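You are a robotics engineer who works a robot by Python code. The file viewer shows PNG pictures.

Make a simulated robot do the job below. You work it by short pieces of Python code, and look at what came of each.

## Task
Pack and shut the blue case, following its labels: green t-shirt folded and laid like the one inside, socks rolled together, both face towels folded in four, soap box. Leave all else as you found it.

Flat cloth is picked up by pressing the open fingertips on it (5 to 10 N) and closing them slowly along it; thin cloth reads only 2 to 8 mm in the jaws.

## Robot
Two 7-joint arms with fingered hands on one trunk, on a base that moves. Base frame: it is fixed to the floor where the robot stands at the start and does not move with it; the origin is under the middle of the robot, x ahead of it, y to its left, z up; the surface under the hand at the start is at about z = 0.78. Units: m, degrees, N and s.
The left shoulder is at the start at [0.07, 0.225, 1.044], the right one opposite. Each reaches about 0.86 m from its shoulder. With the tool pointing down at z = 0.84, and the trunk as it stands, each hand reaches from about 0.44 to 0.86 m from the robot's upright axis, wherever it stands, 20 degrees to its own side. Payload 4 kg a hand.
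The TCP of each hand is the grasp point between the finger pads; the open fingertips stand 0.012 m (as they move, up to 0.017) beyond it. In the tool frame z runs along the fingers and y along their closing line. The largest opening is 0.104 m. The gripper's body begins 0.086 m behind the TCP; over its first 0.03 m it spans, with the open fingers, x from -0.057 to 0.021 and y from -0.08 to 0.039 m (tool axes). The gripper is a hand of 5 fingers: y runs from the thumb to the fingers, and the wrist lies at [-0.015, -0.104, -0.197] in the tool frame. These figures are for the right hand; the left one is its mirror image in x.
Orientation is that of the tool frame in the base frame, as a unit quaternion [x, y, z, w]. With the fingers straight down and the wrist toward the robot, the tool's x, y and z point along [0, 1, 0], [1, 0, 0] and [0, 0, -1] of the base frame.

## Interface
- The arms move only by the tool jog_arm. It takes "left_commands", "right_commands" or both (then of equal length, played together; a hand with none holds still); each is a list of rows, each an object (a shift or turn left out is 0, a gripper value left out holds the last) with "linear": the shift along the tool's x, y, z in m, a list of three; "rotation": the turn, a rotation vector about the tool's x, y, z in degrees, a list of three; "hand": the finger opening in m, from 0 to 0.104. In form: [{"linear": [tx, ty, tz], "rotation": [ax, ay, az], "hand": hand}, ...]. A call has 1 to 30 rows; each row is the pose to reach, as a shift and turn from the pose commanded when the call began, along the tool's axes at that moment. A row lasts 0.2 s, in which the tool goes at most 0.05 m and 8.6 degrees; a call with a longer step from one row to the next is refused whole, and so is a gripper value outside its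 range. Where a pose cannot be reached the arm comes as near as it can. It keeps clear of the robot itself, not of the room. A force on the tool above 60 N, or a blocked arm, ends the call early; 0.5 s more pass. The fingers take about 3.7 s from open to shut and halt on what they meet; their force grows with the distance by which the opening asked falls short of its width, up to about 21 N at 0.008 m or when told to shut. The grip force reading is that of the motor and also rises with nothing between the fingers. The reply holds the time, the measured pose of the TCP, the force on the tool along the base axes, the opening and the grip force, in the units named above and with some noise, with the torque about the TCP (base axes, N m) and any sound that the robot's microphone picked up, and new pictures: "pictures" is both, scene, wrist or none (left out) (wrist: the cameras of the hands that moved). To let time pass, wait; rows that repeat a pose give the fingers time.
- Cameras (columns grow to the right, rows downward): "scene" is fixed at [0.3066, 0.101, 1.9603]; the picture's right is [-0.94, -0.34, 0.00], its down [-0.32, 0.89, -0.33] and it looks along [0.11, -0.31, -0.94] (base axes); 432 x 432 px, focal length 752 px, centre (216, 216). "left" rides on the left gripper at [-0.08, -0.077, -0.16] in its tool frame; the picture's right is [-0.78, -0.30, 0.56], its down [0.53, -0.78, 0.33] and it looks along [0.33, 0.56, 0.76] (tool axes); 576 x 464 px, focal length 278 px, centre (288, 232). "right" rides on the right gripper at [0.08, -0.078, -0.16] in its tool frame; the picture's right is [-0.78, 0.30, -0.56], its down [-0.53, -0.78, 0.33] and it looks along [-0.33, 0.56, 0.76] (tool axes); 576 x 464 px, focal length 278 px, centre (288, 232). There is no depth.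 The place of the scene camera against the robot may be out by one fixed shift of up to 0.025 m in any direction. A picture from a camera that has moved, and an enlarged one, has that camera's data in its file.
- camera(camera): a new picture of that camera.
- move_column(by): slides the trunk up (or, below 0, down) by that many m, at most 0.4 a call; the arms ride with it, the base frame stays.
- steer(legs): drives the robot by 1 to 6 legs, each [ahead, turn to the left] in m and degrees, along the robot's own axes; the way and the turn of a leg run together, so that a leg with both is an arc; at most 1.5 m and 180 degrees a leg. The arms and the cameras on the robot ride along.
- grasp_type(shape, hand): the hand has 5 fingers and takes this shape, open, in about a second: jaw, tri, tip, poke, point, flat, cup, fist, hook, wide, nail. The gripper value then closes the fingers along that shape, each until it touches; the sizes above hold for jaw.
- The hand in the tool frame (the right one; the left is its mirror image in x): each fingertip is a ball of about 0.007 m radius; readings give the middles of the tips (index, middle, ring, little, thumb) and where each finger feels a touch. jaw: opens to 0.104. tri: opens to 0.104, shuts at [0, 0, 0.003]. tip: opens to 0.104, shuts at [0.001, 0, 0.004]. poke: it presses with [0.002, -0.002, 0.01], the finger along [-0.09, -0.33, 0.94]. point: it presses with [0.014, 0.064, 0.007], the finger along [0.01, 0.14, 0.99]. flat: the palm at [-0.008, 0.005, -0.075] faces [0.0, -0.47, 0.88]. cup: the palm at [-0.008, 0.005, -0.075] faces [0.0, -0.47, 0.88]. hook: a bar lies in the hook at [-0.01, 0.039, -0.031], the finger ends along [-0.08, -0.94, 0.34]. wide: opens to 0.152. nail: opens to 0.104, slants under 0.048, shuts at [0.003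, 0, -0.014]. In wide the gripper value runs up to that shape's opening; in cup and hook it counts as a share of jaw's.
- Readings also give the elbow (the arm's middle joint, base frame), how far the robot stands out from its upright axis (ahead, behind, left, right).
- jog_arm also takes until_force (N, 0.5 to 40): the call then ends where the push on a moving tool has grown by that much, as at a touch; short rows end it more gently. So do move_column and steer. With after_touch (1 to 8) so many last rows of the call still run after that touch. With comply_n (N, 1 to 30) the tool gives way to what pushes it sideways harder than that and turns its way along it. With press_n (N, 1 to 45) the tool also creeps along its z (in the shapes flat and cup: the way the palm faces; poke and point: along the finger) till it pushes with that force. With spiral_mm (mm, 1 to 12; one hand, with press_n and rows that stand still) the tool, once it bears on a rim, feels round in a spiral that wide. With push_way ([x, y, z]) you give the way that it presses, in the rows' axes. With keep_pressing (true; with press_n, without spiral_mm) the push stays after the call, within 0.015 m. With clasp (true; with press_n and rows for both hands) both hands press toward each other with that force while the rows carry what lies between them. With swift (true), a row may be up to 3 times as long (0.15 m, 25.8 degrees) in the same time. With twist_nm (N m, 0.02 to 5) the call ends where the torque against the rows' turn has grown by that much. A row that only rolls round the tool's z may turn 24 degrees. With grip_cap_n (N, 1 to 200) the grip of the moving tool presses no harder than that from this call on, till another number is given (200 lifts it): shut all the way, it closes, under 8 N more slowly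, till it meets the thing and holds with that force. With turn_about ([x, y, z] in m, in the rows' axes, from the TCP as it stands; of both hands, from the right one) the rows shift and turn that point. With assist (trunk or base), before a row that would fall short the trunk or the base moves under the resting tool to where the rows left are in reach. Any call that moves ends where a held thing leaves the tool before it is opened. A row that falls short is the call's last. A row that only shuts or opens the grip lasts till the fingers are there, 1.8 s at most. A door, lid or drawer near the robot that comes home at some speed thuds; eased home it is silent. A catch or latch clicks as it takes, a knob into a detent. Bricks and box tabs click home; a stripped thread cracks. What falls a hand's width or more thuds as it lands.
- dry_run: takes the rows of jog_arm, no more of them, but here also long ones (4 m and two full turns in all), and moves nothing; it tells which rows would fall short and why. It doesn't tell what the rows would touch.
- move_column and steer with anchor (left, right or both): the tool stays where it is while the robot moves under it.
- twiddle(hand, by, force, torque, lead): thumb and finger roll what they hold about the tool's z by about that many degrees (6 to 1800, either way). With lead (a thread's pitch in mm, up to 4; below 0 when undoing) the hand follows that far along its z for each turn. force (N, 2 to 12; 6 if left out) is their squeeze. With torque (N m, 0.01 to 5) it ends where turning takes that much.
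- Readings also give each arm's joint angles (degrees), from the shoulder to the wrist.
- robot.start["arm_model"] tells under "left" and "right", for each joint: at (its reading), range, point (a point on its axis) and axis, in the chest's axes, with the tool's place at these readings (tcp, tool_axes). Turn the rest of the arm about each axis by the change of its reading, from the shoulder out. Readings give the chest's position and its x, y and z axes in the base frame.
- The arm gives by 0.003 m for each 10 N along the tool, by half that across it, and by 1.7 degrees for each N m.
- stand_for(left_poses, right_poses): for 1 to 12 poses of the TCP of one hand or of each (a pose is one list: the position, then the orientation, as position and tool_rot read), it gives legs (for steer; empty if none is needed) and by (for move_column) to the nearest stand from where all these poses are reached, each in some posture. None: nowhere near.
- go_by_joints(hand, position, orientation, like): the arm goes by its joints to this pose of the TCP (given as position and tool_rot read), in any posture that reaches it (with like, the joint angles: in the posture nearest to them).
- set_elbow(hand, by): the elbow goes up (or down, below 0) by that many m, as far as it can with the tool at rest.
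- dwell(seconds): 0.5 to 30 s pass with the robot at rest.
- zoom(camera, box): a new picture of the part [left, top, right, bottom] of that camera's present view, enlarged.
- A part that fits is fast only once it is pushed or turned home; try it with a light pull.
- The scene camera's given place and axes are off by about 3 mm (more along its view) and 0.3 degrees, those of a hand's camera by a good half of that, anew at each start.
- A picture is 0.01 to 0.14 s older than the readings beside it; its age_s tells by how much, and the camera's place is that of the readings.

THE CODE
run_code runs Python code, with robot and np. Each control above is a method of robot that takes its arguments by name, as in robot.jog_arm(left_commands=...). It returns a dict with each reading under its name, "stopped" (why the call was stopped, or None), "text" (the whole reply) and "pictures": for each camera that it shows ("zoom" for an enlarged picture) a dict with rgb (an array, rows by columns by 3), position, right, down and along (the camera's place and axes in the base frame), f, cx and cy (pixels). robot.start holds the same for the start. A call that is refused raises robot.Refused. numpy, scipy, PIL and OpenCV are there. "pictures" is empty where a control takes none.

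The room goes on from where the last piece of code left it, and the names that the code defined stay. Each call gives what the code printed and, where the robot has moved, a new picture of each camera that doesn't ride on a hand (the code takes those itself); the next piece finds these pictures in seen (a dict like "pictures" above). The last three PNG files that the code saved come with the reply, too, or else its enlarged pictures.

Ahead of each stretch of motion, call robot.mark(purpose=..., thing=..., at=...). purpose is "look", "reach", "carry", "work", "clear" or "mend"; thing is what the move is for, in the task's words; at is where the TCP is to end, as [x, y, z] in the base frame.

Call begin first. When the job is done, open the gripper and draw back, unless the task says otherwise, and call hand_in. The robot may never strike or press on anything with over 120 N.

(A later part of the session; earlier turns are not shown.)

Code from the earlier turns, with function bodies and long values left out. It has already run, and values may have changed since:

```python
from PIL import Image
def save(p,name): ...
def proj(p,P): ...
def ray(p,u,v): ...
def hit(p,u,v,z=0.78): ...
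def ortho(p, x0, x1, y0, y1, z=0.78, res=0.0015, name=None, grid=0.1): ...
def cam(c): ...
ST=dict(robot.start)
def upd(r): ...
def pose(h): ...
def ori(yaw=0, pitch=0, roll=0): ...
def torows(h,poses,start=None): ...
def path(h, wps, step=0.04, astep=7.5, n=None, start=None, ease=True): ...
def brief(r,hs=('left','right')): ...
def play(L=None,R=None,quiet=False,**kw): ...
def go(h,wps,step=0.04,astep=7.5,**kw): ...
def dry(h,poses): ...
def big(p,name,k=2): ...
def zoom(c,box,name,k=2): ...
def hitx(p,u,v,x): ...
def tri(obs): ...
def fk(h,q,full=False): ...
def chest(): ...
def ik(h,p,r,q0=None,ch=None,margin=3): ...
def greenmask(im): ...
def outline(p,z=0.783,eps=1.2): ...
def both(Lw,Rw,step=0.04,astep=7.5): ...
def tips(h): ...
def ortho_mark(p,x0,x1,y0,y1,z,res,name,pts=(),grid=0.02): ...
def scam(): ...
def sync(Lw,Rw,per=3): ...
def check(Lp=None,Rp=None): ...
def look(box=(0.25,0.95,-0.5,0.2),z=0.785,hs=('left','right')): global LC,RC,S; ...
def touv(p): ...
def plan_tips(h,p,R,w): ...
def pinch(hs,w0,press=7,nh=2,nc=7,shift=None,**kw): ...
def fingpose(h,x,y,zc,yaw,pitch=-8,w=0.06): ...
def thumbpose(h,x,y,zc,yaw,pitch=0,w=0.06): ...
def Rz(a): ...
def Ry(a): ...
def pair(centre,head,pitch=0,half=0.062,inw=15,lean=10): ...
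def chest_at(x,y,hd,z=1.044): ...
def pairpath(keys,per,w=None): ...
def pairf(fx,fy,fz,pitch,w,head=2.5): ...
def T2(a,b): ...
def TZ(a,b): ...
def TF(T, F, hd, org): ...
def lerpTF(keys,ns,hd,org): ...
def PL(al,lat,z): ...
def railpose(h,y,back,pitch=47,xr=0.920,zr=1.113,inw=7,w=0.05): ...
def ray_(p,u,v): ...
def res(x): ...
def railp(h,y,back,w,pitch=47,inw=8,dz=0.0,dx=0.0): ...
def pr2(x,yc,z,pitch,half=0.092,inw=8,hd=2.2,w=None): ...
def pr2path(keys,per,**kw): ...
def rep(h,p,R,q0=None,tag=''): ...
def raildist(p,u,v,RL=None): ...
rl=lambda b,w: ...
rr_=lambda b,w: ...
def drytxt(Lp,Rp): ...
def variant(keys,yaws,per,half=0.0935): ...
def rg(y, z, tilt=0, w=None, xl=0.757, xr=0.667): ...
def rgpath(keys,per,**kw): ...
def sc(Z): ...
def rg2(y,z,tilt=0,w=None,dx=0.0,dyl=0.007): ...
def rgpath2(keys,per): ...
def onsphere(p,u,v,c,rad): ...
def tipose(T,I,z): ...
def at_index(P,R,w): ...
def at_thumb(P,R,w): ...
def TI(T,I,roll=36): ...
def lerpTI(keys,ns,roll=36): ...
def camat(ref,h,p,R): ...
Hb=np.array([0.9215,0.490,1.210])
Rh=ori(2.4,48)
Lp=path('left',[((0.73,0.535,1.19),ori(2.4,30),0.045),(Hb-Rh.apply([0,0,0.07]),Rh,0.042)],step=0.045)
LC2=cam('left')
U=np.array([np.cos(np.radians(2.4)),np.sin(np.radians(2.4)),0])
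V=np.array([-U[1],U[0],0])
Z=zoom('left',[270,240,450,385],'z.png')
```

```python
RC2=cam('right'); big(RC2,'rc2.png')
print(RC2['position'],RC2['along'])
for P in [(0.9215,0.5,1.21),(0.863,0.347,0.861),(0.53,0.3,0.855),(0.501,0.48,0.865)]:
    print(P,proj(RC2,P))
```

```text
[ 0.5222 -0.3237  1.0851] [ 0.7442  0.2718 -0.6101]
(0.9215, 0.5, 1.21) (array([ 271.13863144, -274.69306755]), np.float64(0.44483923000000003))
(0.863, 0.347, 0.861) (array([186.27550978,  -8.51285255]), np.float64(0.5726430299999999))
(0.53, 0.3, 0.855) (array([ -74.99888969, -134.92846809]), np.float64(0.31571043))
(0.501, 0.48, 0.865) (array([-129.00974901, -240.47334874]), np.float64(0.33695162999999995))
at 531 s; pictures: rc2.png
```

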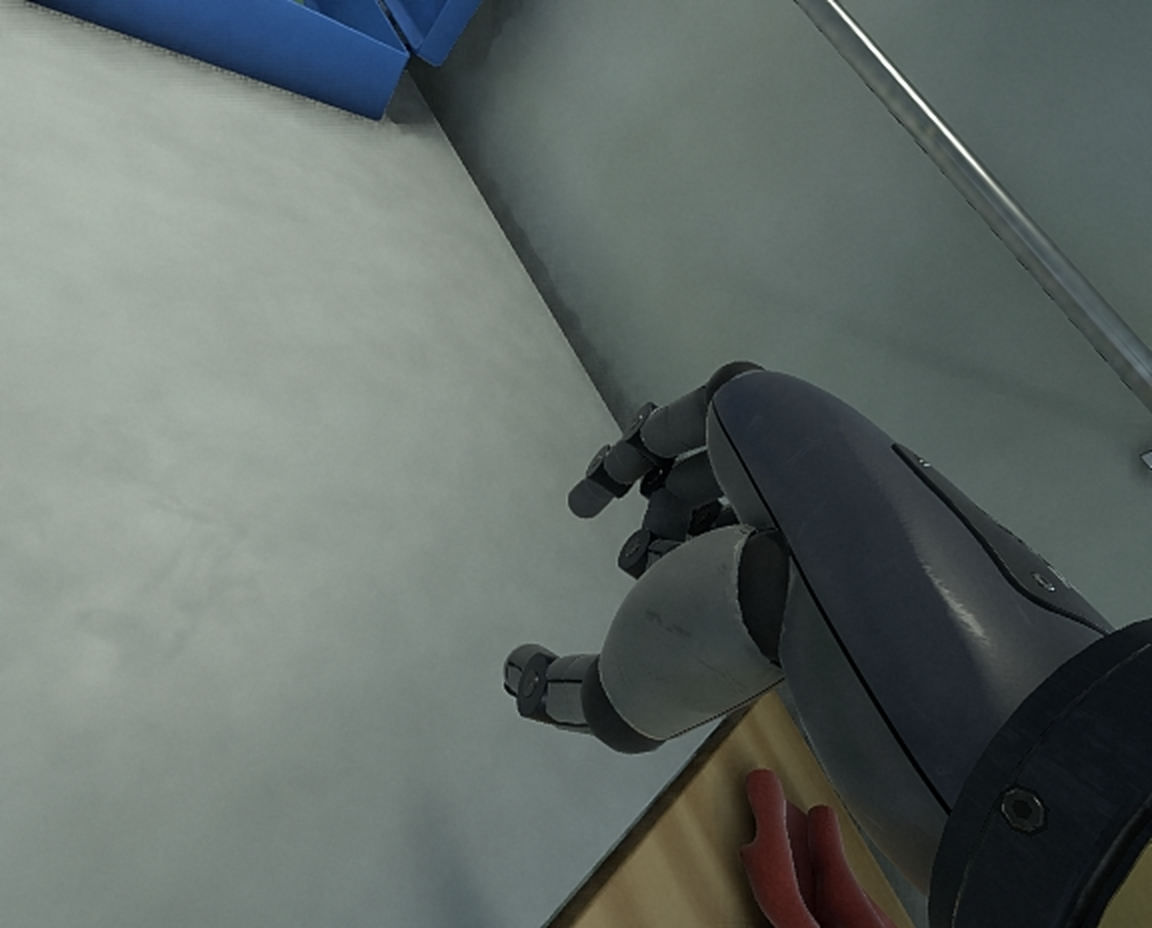

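```python
ZH=zoom('right',[150,0,250,80],'zh.png')
print(ZH['rgb'].shape)
```

```text
(464, 576, 3)
at 531 s; pictures: zh.png
```

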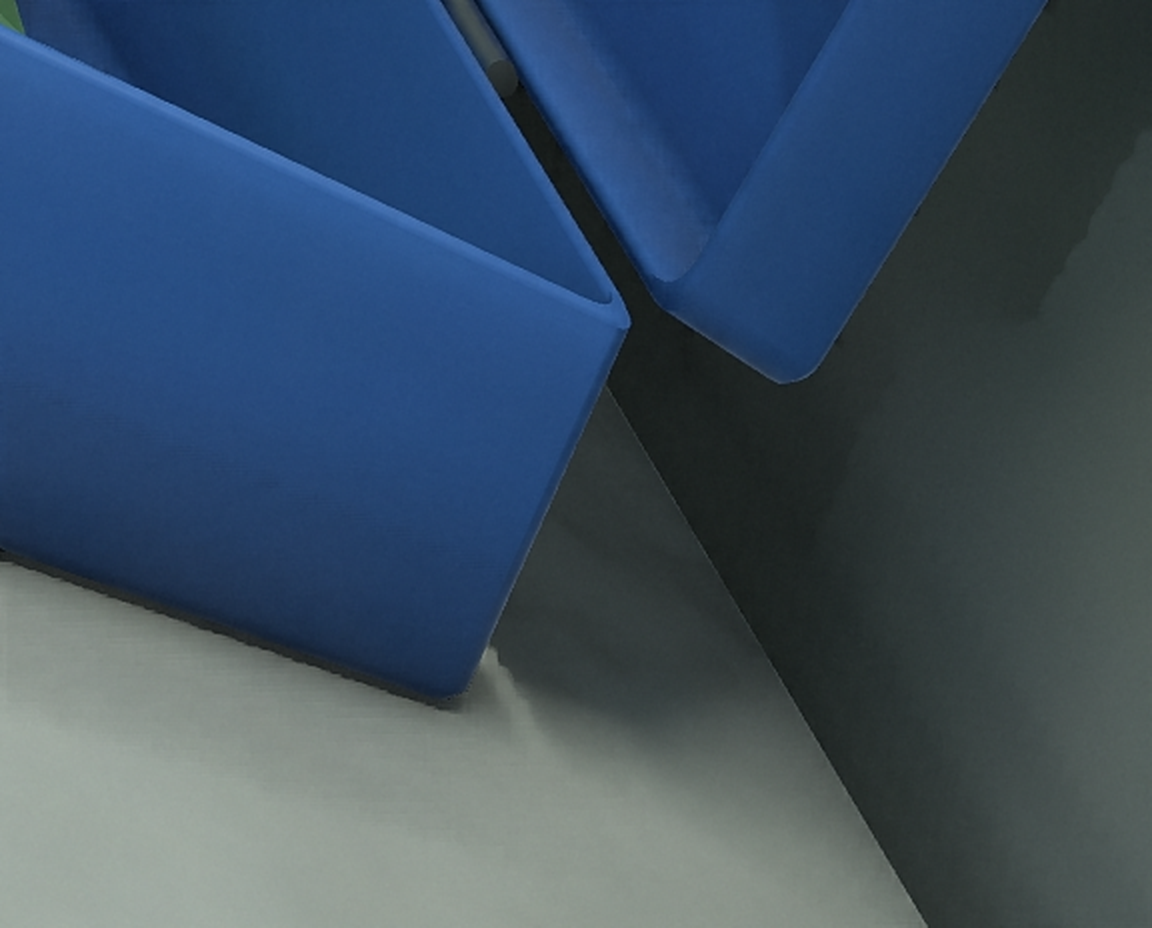

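```python
b=hit(ZH,462/2,703/2,0.782); print('bottom corner',b)
def hity(p,u,v,y):
    d=ray(p,u,v); t=(y-p['position'][1])/d[1]; return p['position']+t*d
print('top corner',hity(ZH,630/2,320/2,b[1]), hit(ZH,630/2,320/2,0.855))
print('lid corner', hity(ZH,660/2,305/2,b[1]), hity(ZH,795/2,385/2,b[1]),hity(ZH,1045/2,0,b[1]))
for z in (0.853,0.855,0.857,0.86): print('pin',hit(ZH,503/2,76/2,z))
print('rim',hit(ZH,440/2,0,0.855),hit(ZH,0,30/2,0.855))
```

```text
bottom corner [0.86535046 0.24195286 0.782     ]
top corner [0.86508029 0.24195286 0.85596208] [0.86651994 0.24432787 0.855     ]
lid corner [0.86879184 0.24195286 0.8603468 ] [0.89711311 0.24195286 0.85858526] [0.90736676 0.24195286 0.93105889]
pin [0.87187065 0.31783811 0.853     ]
pin [0.86885754 0.31230999 0.855     ]
pin [0.86584444 0.30678187 0.857     ]
pin [0.86132478 0.29848969 0.86      ]
rim [0.86304322 0.32912623 0.855     ] [0.75905051 0.23693347 0.855     ]
at 531 s; pictures: none, as the robot has not moved
```

```python
H0=np.array([0.8585,0.4874,0.856])
Hb=np.array([0.9218,0.490,1.2105])
d=Hb-H0; Rr=np.hypot(d@U,d[2]); a0=np.degrees(np.arctan2(d[2],d@U)); print(Rr,a0,d@V)
def bar(a,R=None):
    R=R or Rr
    return H0+(d@V)*V+R*(np.cos(np.radians(a))*U+np.sin(np.radians(a))*np.array([0,0,1]))
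def tcp_at(a,pitch,yaw=2.4,off=(0,0,0.002),R=None):
    Ro=ori(yaw,pitch); return bar(a,R)+Ro.apply(off),Ro
q=np.array(ST['left_joints'] if 'left_joints' in ST else [102,51,-45,48,61,-49,-6],float)
print([k for k in ST if 'left' in k])
for pe in (35,25):
    q=np.array([102,51,-45,48,61,-49,-6.])
    for a in np.linspace(a0,177.8,8):
        pt=48+(pe-48)*(a-a0)/(177.8-a0)
        p,R=tcp_at(a,pt); q=rep('left',p,R,q,tag=f'{a:.0f} {pt:.0f}')
am=robot.start['arm_model']['left']
print([j['range'] for j in am['joints']] if isinstance(am,dict) and 'joints' in am else am)
```

```text
0.36011650502301396 79.86753144570805 -5.3009522801309385e-05
['left_position', 'left_tool_rot', 'left_force', 'left_torque', 'left_grip_width', 'left_finger_force', 'left_shape', 'left_fingertips', 'left_joint angles', 'left_elbow', 'trunk travel left (down, up)', "left joints allow a turn about the tool's z of", 'left_mean force', 'left_touch', 'stopped in row 11 (left hand)']
80 48 left [0.923 0.49  1.209] [101.  44. -43.  33.  65. -40. -18.] err 0.0 0.0 elb [0.45 0.41 1.11]
94 46 left [0.836 0.486 1.214] [ 92.  61. -43.  66.  61. -51.   4.] err 0.0 0.0 elb [0.39 0.48 1.07]
108 44 left [0.75  0.483 1.197] [ 87.  77. -43.  87.  66. -54.  15.] err 0.0 0.0 elb [0.31 0.53 1.05]
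122 42 left [0.67  0.479 1.16 ] [ 84.  95. -49. 104.  73. -49.  23.] err 0.0 0.0 elb [0.21 0.55 1.06]
136 41 left [0.602 0.477 1.105] [ 87. 112. -60. 118.  77. -39.  26.] err 0.0 0.0 elb [0.12 0.54 1.06]
150 39 left [0.549 0.474 1.035] [ 89. 126. -73. 129.  76. -29.  25.] err 0.0 0.0 elb [0.04 0.51 1.05]
164 37 left [0.514 0.473 0.955] [ 92. 134. -90. 134.  67. -20.  24.] err 0.0 0.0 elb [0.   0.49 1.04]
178 35 left [0.5   0.472 0.868] [ 101.  138. -110.  133.   55.  -16.   21.] err 0.0 0.0 elb [-0.01  0.48  0.99]
80 48 left [0.923 0.49  1.209] [101.  44. -43.  33.  65. -40. -18.] err 0.0 0.0 elb [0.45 0.41 1.11]
94 45 left [0.836 0.486 1.214] [ 94.  60. -44.  64.  61. -52.   3.] err 0.0 0.0 elb [0.39 0.48 1.07]
108 41 left [0.75  0.483 1.197] [ 89.  75. -44.  85.  66. -58.  13.] err 0.0 0.0 elb [0.32 0.52 1.06]
122 38 left [0.67  0.479 1.16 ] [ 86.  92. -47. 102.  74. -56.  20.] err 0.0 0.0 elb [0.23 0.55 1.06]
136 35 left [0.602 0.477 1.105] [ 87. 109. -57. 115.  81. -49.  23.] err 0.0 0.0 elb [0.14 0.54 1.06]
150 32 left [0.549 0.474 1.035] [ 89. 122. -68. 126.  82. -41.  21.] err 0.0 0.0 elb [0.06 0.52 1.05]
164 28 left [0.514 0.473 0.955] [ 90. 131. -83. 132.  77. -32.  19.] err 0.0 0.0 elb [0.02 0.5  1.05]
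178 25 left [0.5   0.472 0.868] [  94.  132. -101.  132.   64.  -25.   22.] err 0.0 0.0 elb [0.01 0.5  1.03]
{'at': [99.88, 23.74, -72.79, 95.45, 65.81, -97.29, 66.32], 'range': [[-66.0, 170.0], [-23.0, 147.0], [-147.0, 147.0], [2.0, 144.0], [-164.0, 164.0], [-115.0, 115.0], [-172.0, 172.0]], 'point': [[0.0699, 0.1551, 0.0001], [0.0699, 0.2251, 0.0], [0.1591, 0.265, 0.0156], [0.374, 0.3405, 0.0591], [0.4165, 0.2567, 0.0967], [0.4673, 0.0652, 0.1686], [0.5004, 0.0652, 0.1247]], 'axis': [[0.0, -1.0, 0.0001], [-0.1718, 0.0001, 0.9851], [-0.9018, -0.4026, -0.1572], [0.2815, -0.271, -0.9205], [-0.241, 0.9086, -0.3412], [-0.732, -0.401, -0.5508], [-0.6015, 0.0007, 0.7988]], 'slides': [False, False, False, False, False, False, False], 'tcp': [0.5716, 0.0501, -0.0286], 'tool_axes': [[0.001, 1.0, -0.0002], [1.0, -0.001, -0.0004], [-0.0004, -0.0002, -1.0]]}
at 531 s; pictures: none, as the robot has not moved
```

```python
pg,Rg=tcp_at(a0,48,off=(0,0.004,0.002))
robot.mark(purpose='reach',thing='lid of the blue case',at=[float(x) for x in pg])
p0,R0=pose('left')
Lp=[(p0+(pg-p0)*s,Rg,h) for s,h in[(0.2,0.036),(0.5,0.03),(0.8,0.026),(1.0,0.026)]]
if check(Lp):
    r=play(Lp,until_force=6,grip_cap_n=12)
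LH=cam('left'); ZL=zoom('left',[230,200,410,345],'z.png')
print(tips('left'))
```

```text
t 534.7 stopped: None
  left [0.9261 0.489  1.2116] y [0.67 0.03 0.75] z [ 0.74  0.03 -0.67] F [-1.3, -0.8, 1.0] w 0.0281 gf 0.1 J [101.7, 42.7, -42.8, 30.3, 65.6, -40.1, -19.6] elb [0.456, 0.404, 1.111]
   left joints allow a turn about the tool's z of: [0.0, 0.0]
[[0.94279347 0.48355512 1.22357462]
 [0.94149386 0.50041612 1.22278219]
 [0.93875002 0.51773821 1.22729179]
 [0.93057149 0.53066807 1.23695721]
 [0.91453405 0.48901705 1.19389326]]
at 535 s; pictures: scene, z.png
```

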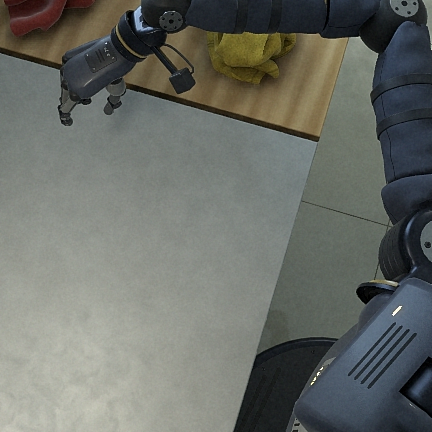

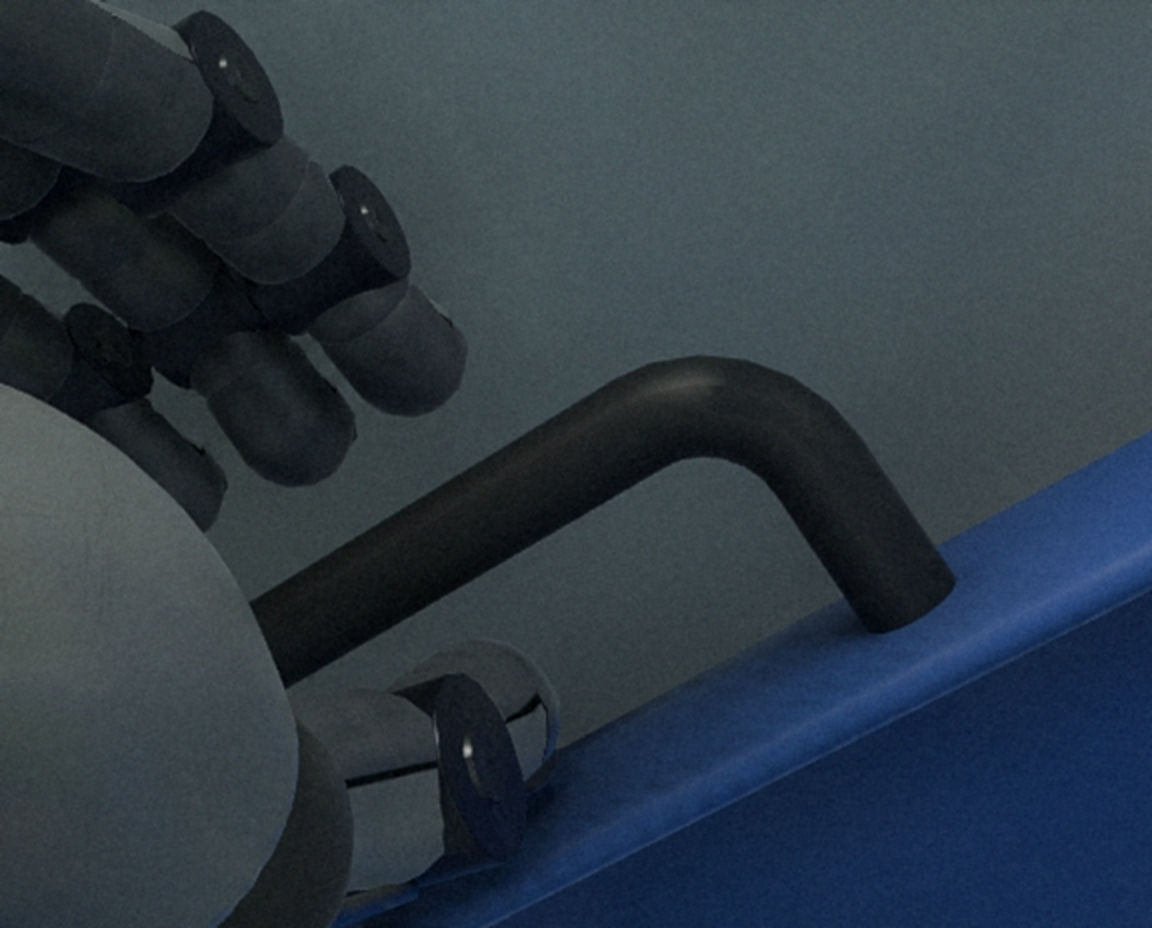

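```python
# foot (right) and bend in both zooms
print('foot',tri([(Z,853/2,408/2),(ZL,915/2,605/2)]))
print('bend',tri([(Z,692/2,255/2),(ZL,708/2,405/2)]))
# bar line: planes
def plane(p,a,b):
    n=np.cross(ray(p,*a),ray(p,*b)); n/=np.linalg.norm(n); return n,n@p['position']
n1,d1=plane(Z,(300/2,450/2),(600/2,292/2)); n2,d2=plane(ZL,(270/2,642/2),(600/2,448/2))
X=np.linalg.solve(np.array([n1,n2,[0,1,0]]),[d1,d2,0.49]); print('bar',X,np.cross(n1,n2)/np.linalg.norm(np.cross(n1,n2)))
p,R=pose('left'); print('in tool',R.inv().apply(X-p), R.inv().apply(Hb-p))
print(proj(ZL,Hb)[0]*2, proj(ZL,Hb-0.02*V)[0]*2,[proj(ZL,t)[0]*2 for t in tips('left')])
```

```text
foot (array([0.91832588, 0.44621763, 1.1822926 ]), [0.0001, 0.0001])
bend (array([0.92239961, 0.45256569, 1.20847788]), [0.0002, 0.0002])
bar [0.91697718 0.49       1.2117274 ] [ 0.02013529 -0.99979589  0.00165685]
in tool [ 0.0013407  -0.00595836 -0.00685147] [ 0.00116347 -0.00365838 -0.00244184]
[399.0834273  563.22083142] [552.50837474 471.84582125] [array([417.94015161, 361.33350499]), array([307.80800646, 440.93785588]), array([169.47457807, 489.19762435]), array([ 15.51760628, 506.09792577]), array([485.22024309, 719.11271485])]
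at 535 s; pictures: none, as the robot has not moved
```

```python
Hb=np.array([0.9205,0.490,1.210])
d=Hb-H0; Rr=np.hypot(d@U,d[2]); a0=np.degrees(np.arctan2(d[2],d@U)); print(Rr,a0)
pg,Rg=tcp_at(a0,48,off=(0,0,0.002))
p0,R0=pose('left')
Lp=[(p0+(pg-p0)*s,Rg,h) for s,h in[(0.3,0.0),(0.7,0.0),(1.0,0.0),(1.0,0.0),(1.0,0.0)]]
r=play(Lp,grip_cap_n=12)
print(r['text'])
ZL2=zoom('left',[230,200,410,345],'z.png')
```

```text
0.3593977740581575 80.05734554870676
t 536.1 stopped: None
  left [0.9218 0.4909 1.2084] y [0.67 0.03 0.74] z [ 0.74  0.03 -0.67] F [0.6, -0.3, 0.5] w 0.0034 gf 12.2 J [100.6, 44.1, -43.2, 33.4, 64.3, -40.8, -16.9] elb [0.452, 0.411, 1.105]
   left joints allow a turn about the tool's z of: [0.0, -70.0] | left_touch: [[-0.0062, 0.002, -0.0014], [0.0103, 0.0008, -0.0013], -, [0.0436, 0.0012, -0.0078], [0.0, -0.0076, -0.002]]
t: 536.1
left_position: [0.9218, 0.4909, 1.2084]
left_tool_rot: [0.633, 0.661, 0.292, 0.278]
left_force: [0.6, -0.3, 0.5]
left_mean force: [0.26, -0.52, 1.21]
left_torque: [-0.02, -0.09, 0.2]
left_grip_width: 0.0034
left_finger_force: 12.2
left_shape: jaw
left_fingertips: [[-0.0063, 0.0065, 0.0041], [0.0107, 0.0049, 0.0043], [0.0264, 0.0082, -0.0002], [0.042, 0.0048, -0.0122], [0.0006, -0.0111, 0.0031]]
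left_touch: [[-0.0062, 0.002, -0.0014], [0.0103, 0.0008, -0.0013], -, [0.0436, 0.0012, -0.0078], [0.0, -0.0076, -0.002]]
left_joint angles: [100.6, 44.1, -43.2, 33.4, 64.3, -40.8, -16.9]
left_elbow: [0.452, 0.411, 1.105]
right_position: [0.6593, -0.3006, 0.9477]
right_tool_rot: [0.384, 0.916, 0.111, 0.044]
right_force: [-1.2, 0.0, -0.8]
right_mean force: [-1.11, -0.05, -0.8]
right_torque: [0.13, -0.13, -0.33]
right_grip_width: 0.0477
right_finger_force: 0.1
right_shape: tip
right_fingertips: [[0.0003, 0.0325, 0.0044], [-0.0091, -0.004, -0.0464], [-0.0254, -0.0061, -0.055], [-0.0354, -0.0078, -0.062], [-0.0002, -0.0334, 0.003]]
right_joint angles: [96.6, 62.5, -87.0, 93.7, 113.0, -51.3, -24.5]
right_elbow: [0.28, -0.53, 1.066]
left joints allow a turn about the tool's z of: [0.0, -70.0]
trunk travel left (down, up): [-0.541, 0.399]
robot x, y, heading: [0.0918, -0.0001, -6.1]
stands out: [0.79, 0.27, 0.63, 0.58]
chest position: [0.097, 0.0016, 1.0457]
chest axes: [[0.9942, -0.1074, -0.0003], [0.1074, 0.9942, 0.0], [0.0003, 0.0, 1.0]]
at 536 s; pictures: scene, z.png
```

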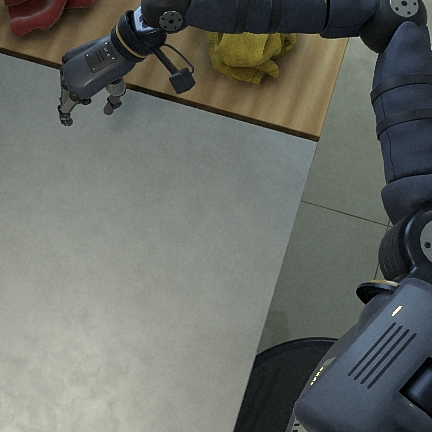

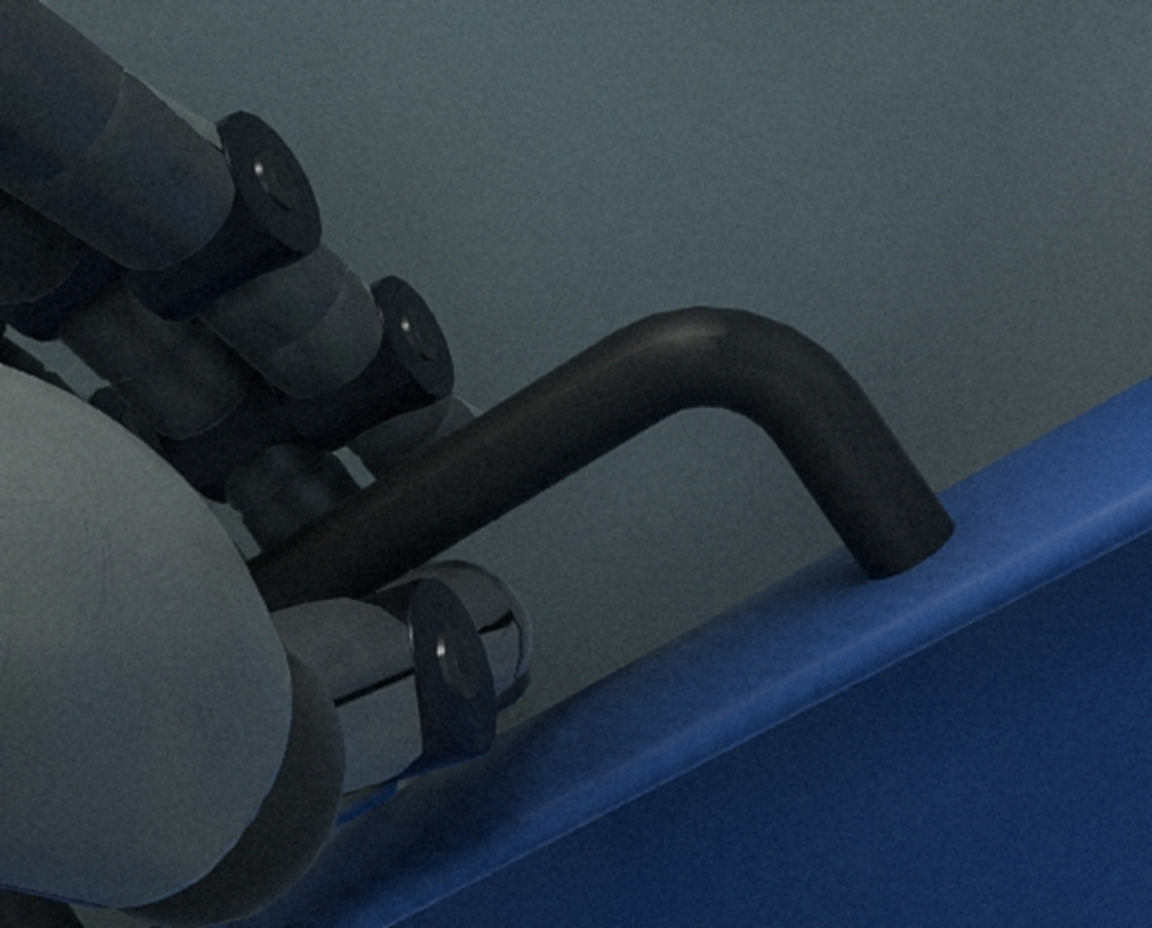

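```python
OFF=np.array([0,0.003,0.005])
p0,R0=pose('left'); Hb=p0-R0.apply(OFF)
d=Hb-H0; Rr=np.hypot(d@U,d[2]); a0=np.degrees(np.arctan2(d[2],d@U)); print(Hb,Rr,a0)
def pit(a): return 48+(32-48)*(a-a0)/(178-a0)
def arc(angs,R=None,h=None): return [(*tcp_at(a,pit(a),off=OFF,R=R),h) for a in angs]
def eased(a,b,n):
    u=np.arange(1,n+1)/n; k=0.25; v=1/(1-k)
    u=np.where(u<k,v*u*u/(2*k),np.where(u>1-k,1-v*(1-u)**2/(2*k),v*(u-k/2))); return a+(b-a)*u
print(drytxt(arc(np.linspace(a0+4,178,24)),None))
pe,_=tcp_at(178,32,off=OFF)
robot.mark(purpose='work',thing='lid of the blue case',at=[float(x) for x in pe])
Lp=arc(eased(a0,122,13))
if check(Lp):
    r=play(Lp)
    print(r['left_fingertips'],r.get('left_touch'))
LH=cam('left'); big(LH,'lh.png')
```

```text
[0.91609154 0.4906449  1.20956121] 0.35823477629177314 80.73487623758253
every row is in reach
t 539.2 stopped: None
  left [0.6746 0.4779 1.1557] y [0.75 0.02 0.66] z [ 0.66  0.04 -0.75] F [-0.5, -4.7, -4.5] w 0.0019 gf 11.9 J [80.0, 94.9, -45.3, 103.9, 72.6, -49.2, 22.7] elb [0.215, 0.547, 1.061]
   left joints allow a turn about the tool's z of: [170.0, -160.0] | left_touch: [[-0.0067, 0.0001, -0.0027], [0.0113, 0.0, -0.0027], -, [0.043, -0.0002, -0.0094], [-0.0012, -0.0071, -0.0043]]
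[[-0.0055, 0.0041, 0.0033], [0.0106, 0.0035, 0.0025], [0.0265, 0.0062, 0.0001], [0.0424, 0.0026, -0.0118], [-0.0012, -0.0106, 0.0018]] [[-0.0067, 0.0001, -0.0027], [0.0113, 0.0, -0.0027], None, [0.043, -0.0002, -0.0094], [-0.0012, -0.0071, -0.0043]]
at 539 s; pictures: scene, lh.png
```

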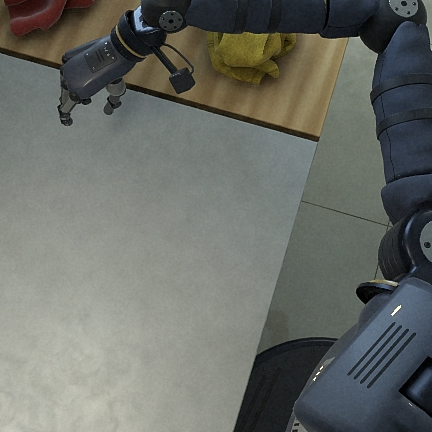

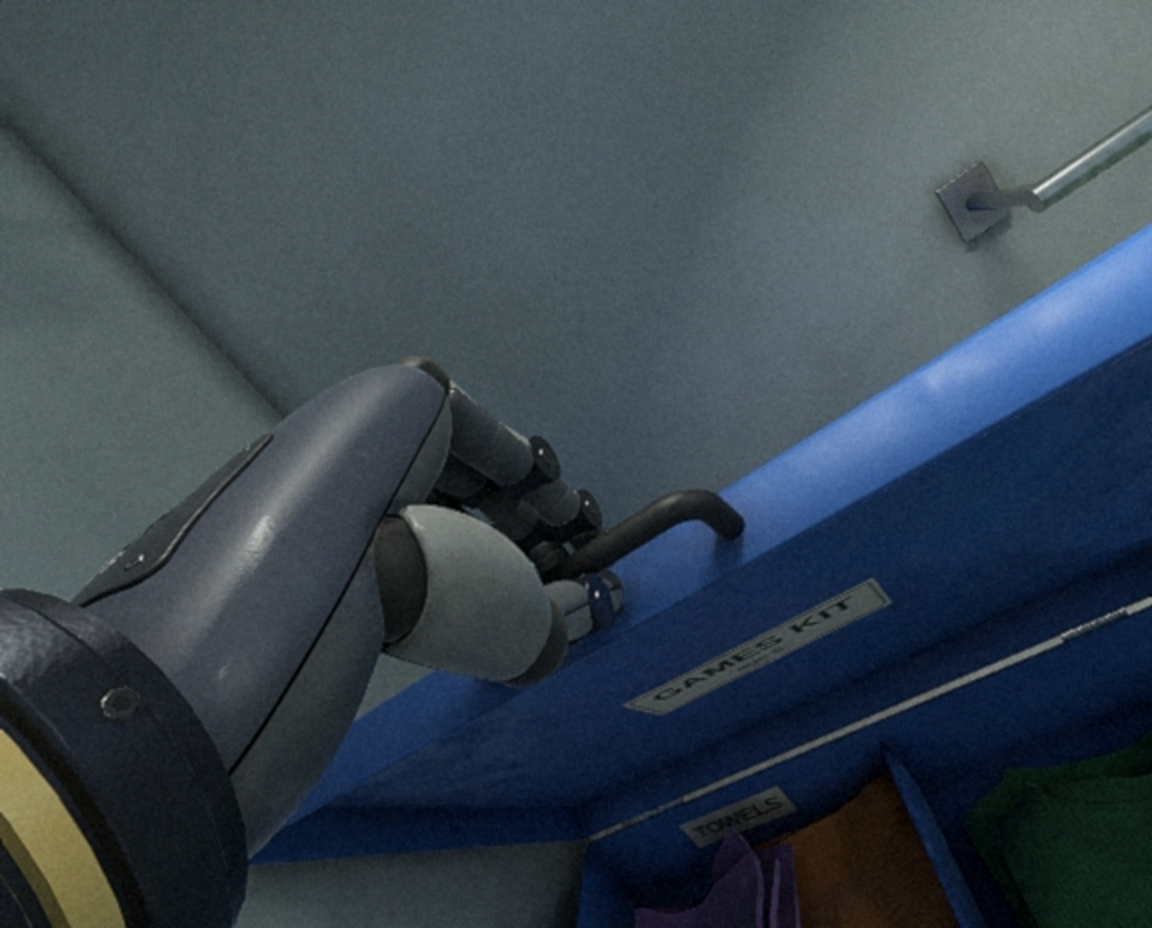

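```python
angs=eased(122,172,15)
Lp=[(p-0.0015*V*(a-122)/50,R,h) for (p,R,h),a in zip(arc(angs),angs)]
if check(Lp):
    r=play(Lp)
    print(r['left_fingertips'],r.get('left_touch'))
LH=cam('left'); big(LH,'lh.png')
```

```text
t 542.5 stopped: None
  left [0.5073 0.4725 0.9052] y [0.84 0.04 0.54] z [ 0.54  0.03 -0.84] F [-3.3, -0.9, -3.7] w 0.0008 gf 11.7 J [91.7, 134.2, -97.7, 133.7, 58.3, -18.3, 28.0] elb [0.003, 0.49, 1.037]
   left joints allow a turn about the tool's z of: [0.0, -40.0] | left_touch: [[-0.006, 0.0007, -0.0033], [0.0103, -0.0003, -0.0024], -, [0.0436, -0.0004, -0.0104], [0.001, -0.0086, -0.0046]]
[[-0.0055, 0.0041, 0.0033], [0.0106, 0.0035, 0.0025], [0.0273, 0.0064, -0.001], [0.0436, 0.0031, -0.0117], [0.0002, -0.011, 0.0031]] [[-0.006, 0.0007, -0.0033], [0.0103, -0.0003, -0.0024], None, [0.0436, -0.0004, -0.0104], [0.001, -0.0086, -0.0046]]
at 543 s; pictures: scene, lh.png
```

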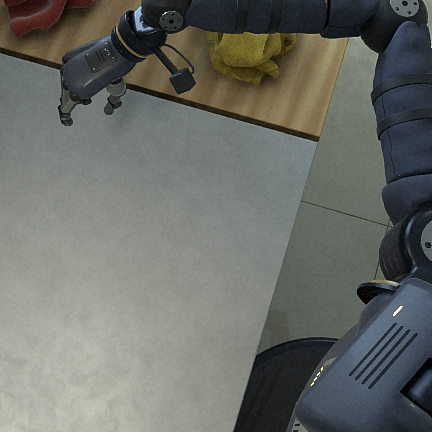

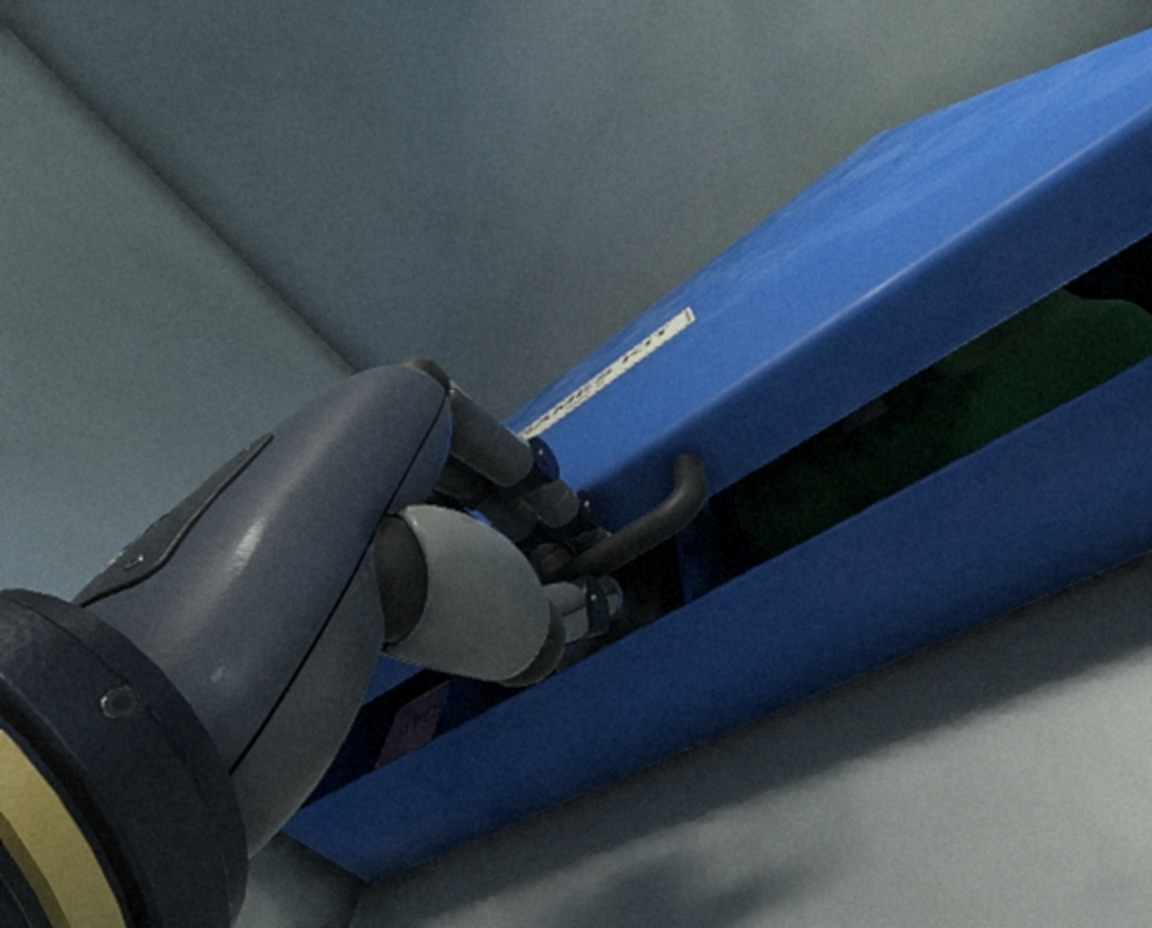

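```python
angs=np.array([173.2,174.4,175.5,176.4,177.1,177.7,178.2,178.5])
Lp=[(p-0.0015*V,R,h) for (p,R,h),a in zip(arc(angs),angs)]
if check(Lp):
    r=play(Lp,until_force=7)
    print(r['text'])
LH=cam('left'); big(LH,'lh.png'); ZS=zoom('left',[300,130,576,352],'z.png')
```

```text
t 544.5 stopped: stopped in row 6 (left hand): the force on the tool changed by as much as was asked; the commanded pose now lies on the row's line, as far along as the tool got
  left [0.5068 0.4707 0.8796] y [0.84 0.03 0.54] z [ 0.54  0.02 -0.84] F [-3.5, 0.6, -2.3] w 0.0022 gf 12.1 J [94.9, 134.2, -104.2, 133.0, 53.1, -17.0, 28.9] elb [0.004, 0.49, 1.023]
   left joints allow a turn about the tool's z of: [10.0, -40.0] | stopped in row 6 (left hand): the force on the tool changed by as much as was asked; the commanded pose now lies on the row's line, as far along as the tool got | left_touch: [[-0.0054, 0.0001, -0.0023], -, -, [0.0427, 0.0021, -0.0113], [-0.0003, -0.0057, -0.0066]]
t: 544.5
left_position: [0.5068, 0.4707, 0.8796]
left_tool_rot: [0.666, 0.692, 0.202, 0.193]
left_force: [-3.5, 0.6, -2.3]
left_torque: [0.08, -0.29, 0.14]
left_grip_width: 0.0022
left_finger_force: 12.1
left_shape: jaw
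left_fingertips: [[-0.0057, 0.0019, 0.0021], [0.0118, 0.0021, 0.0022], [0.0273, 0.0064, -0.001], [0.0441, 0.0053, -0.0118], [0.0015, -0.0079, 0.002]]
left_touch: [[-0.0054, 0.0001, -0.0023], -, -, [0.0427, 0.0021, -0.0113], [-0.0003, -0.0057, -0.0066]]
left_joint angles: [94.9, 134.2, -104.2, 133.0, 53.1, -17.0, 28.9]
left_elbow: [0.004, 0.49, 1.023]
right_position: [0.659, -0.3002, 0.9479]
right_tool_rot: [0.384, 0.916, 0.111, 0.044]
right_force: [0.3, -0.1, -1.0]
right_torque: [0.21, -0.05, -0.17]
right_grip_width: 0.0477
right_finger_force: 0.1
right_shape: tip
right_fingertips: [[0.0003, 0.0325, 0.0044], [-0.0091, -0.004, -0.0464], [-0.0254, -0.0061, -0.055], [-0.0354, -0.0078, -0.062], [-0.0002, -0.0334, 0.003]]
right_joint angles: [96.6, 62.5, -87.0, 93.8, 113.0, -51.2, -24.6]
right_elbow: [0.279, -0.53, 1.067]
left joints allow a turn about the tool's z of: [10.0, -40.0]
trunk travel left (down, up): [-0.541, 0.399]
robot x, y, heading: [0.0918, -0.0001, -6.1]
stands out: [0.64, 0.27, 0.57, 0.58]
chest position: [0.0967, 0.002, 1.0463]
chest axes: [[0.9942, -0.1074, 0.0], [0.1074, 0.9942, -0.0005], [0.0, 0.0005, 1.0]]
stopped in row 6 (left hand): the force on the tool changed by as much as was asked; the commanded pose now lies on the row's line, as far along as the tool got
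at 544 s; pictures: scene, lh.png, z.png
```

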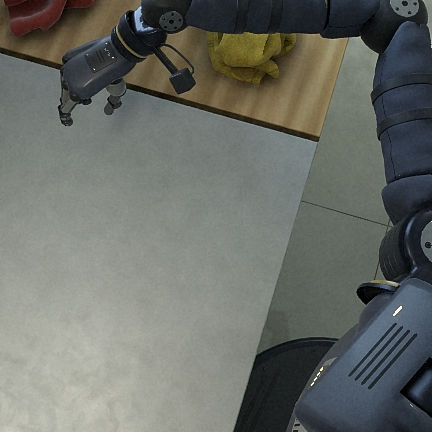

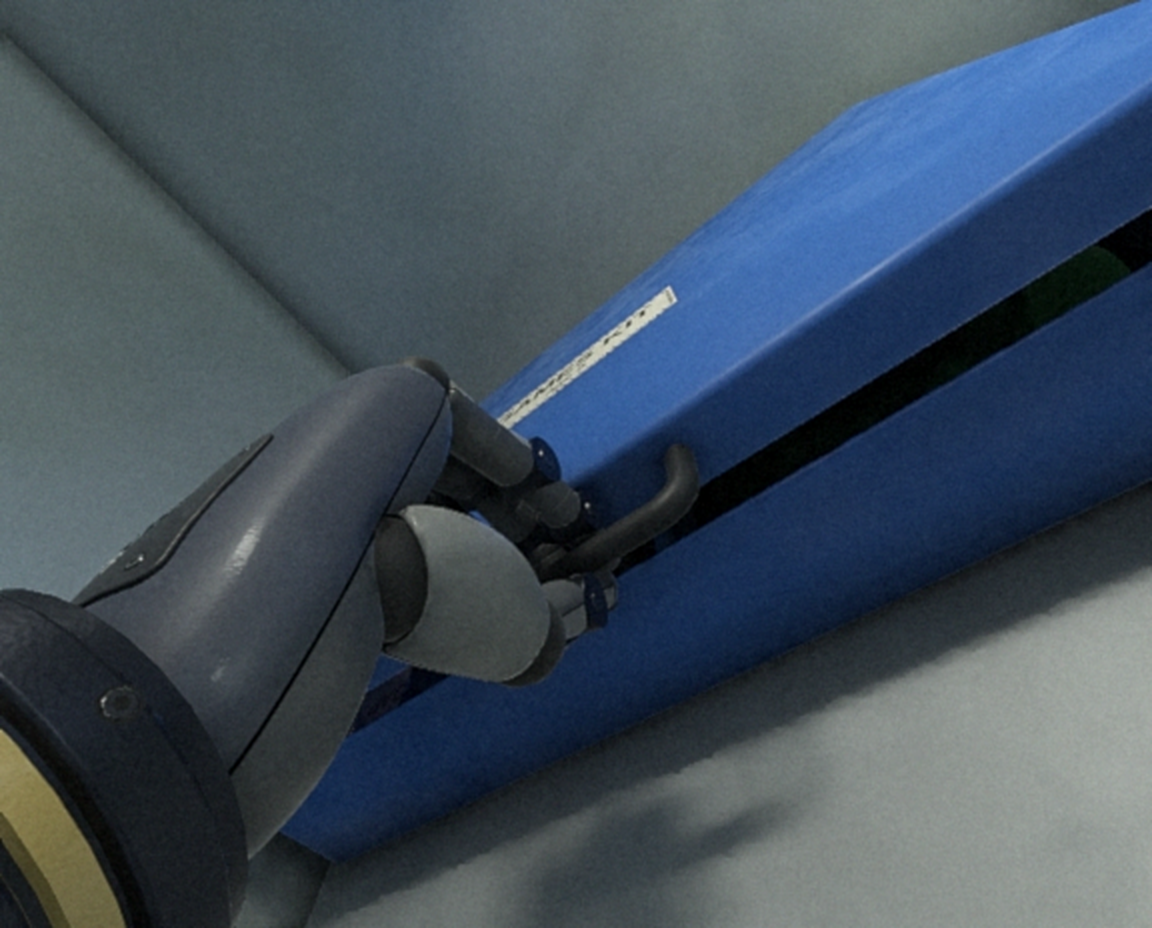

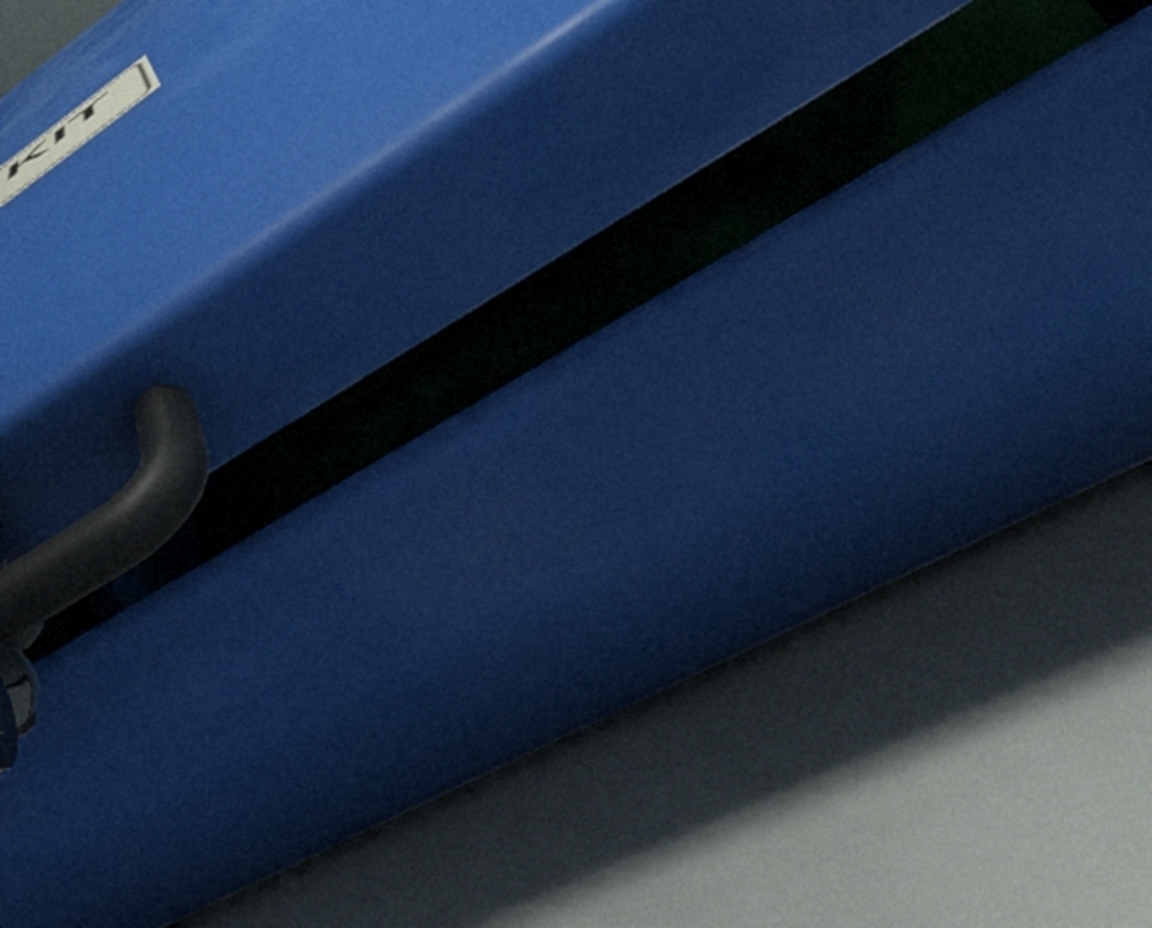

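```python
def hitfront(p,u,v,s=0.0):
    P0=np.array([0.523,0.5,0])+s*U; d=ray(p,u,v); t=((P0-p['position'])@U)/(d@U); return p['position']+t*d
for uv in [(600,235),(650,300),(700,170),(740,250),(650,712)]: print(uv,hitfront(ZS,uv[0]/2,uv[1]/2))
ZH2=zoom('right',[150,0,250,80],'zh.png')
Zg=robot.zoom(camera='left',box=[340,90,576,280])['pictures']['zoom']
g=(np.clip(Zg['rgb']/255.*3.5,0,1)**0.7*255).astype(np.uint8); Image.fromarray(g).resize((1152,928),Image.LANCZOS).save('zg.png')
Zg2=robot.zoom(camera='left',box=[130,300,290,430])['pictures']['zoom']
g=(np.clip(Zg2['rgb']/255.*3,0,1)**0.7*255).astype(np.uint8); Image.fromarray(g).resize((1152,928),Image.LANCZOS).save('zg2.png')
```

```text
(600, 235) [0.52889958 0.35924039 0.87246604]
(650, 300) [0.52895923 0.35781701 0.85821215]
(700, 170) [0.52953501 0.34407949 0.87296199]
(740, 250) [0.52952431 0.3443346  0.85779006]
(650, 712) [0.5275533  0.39136145 0.78065706]
at 544 s; pictures: zh.png, zg.png, zg2.png
```

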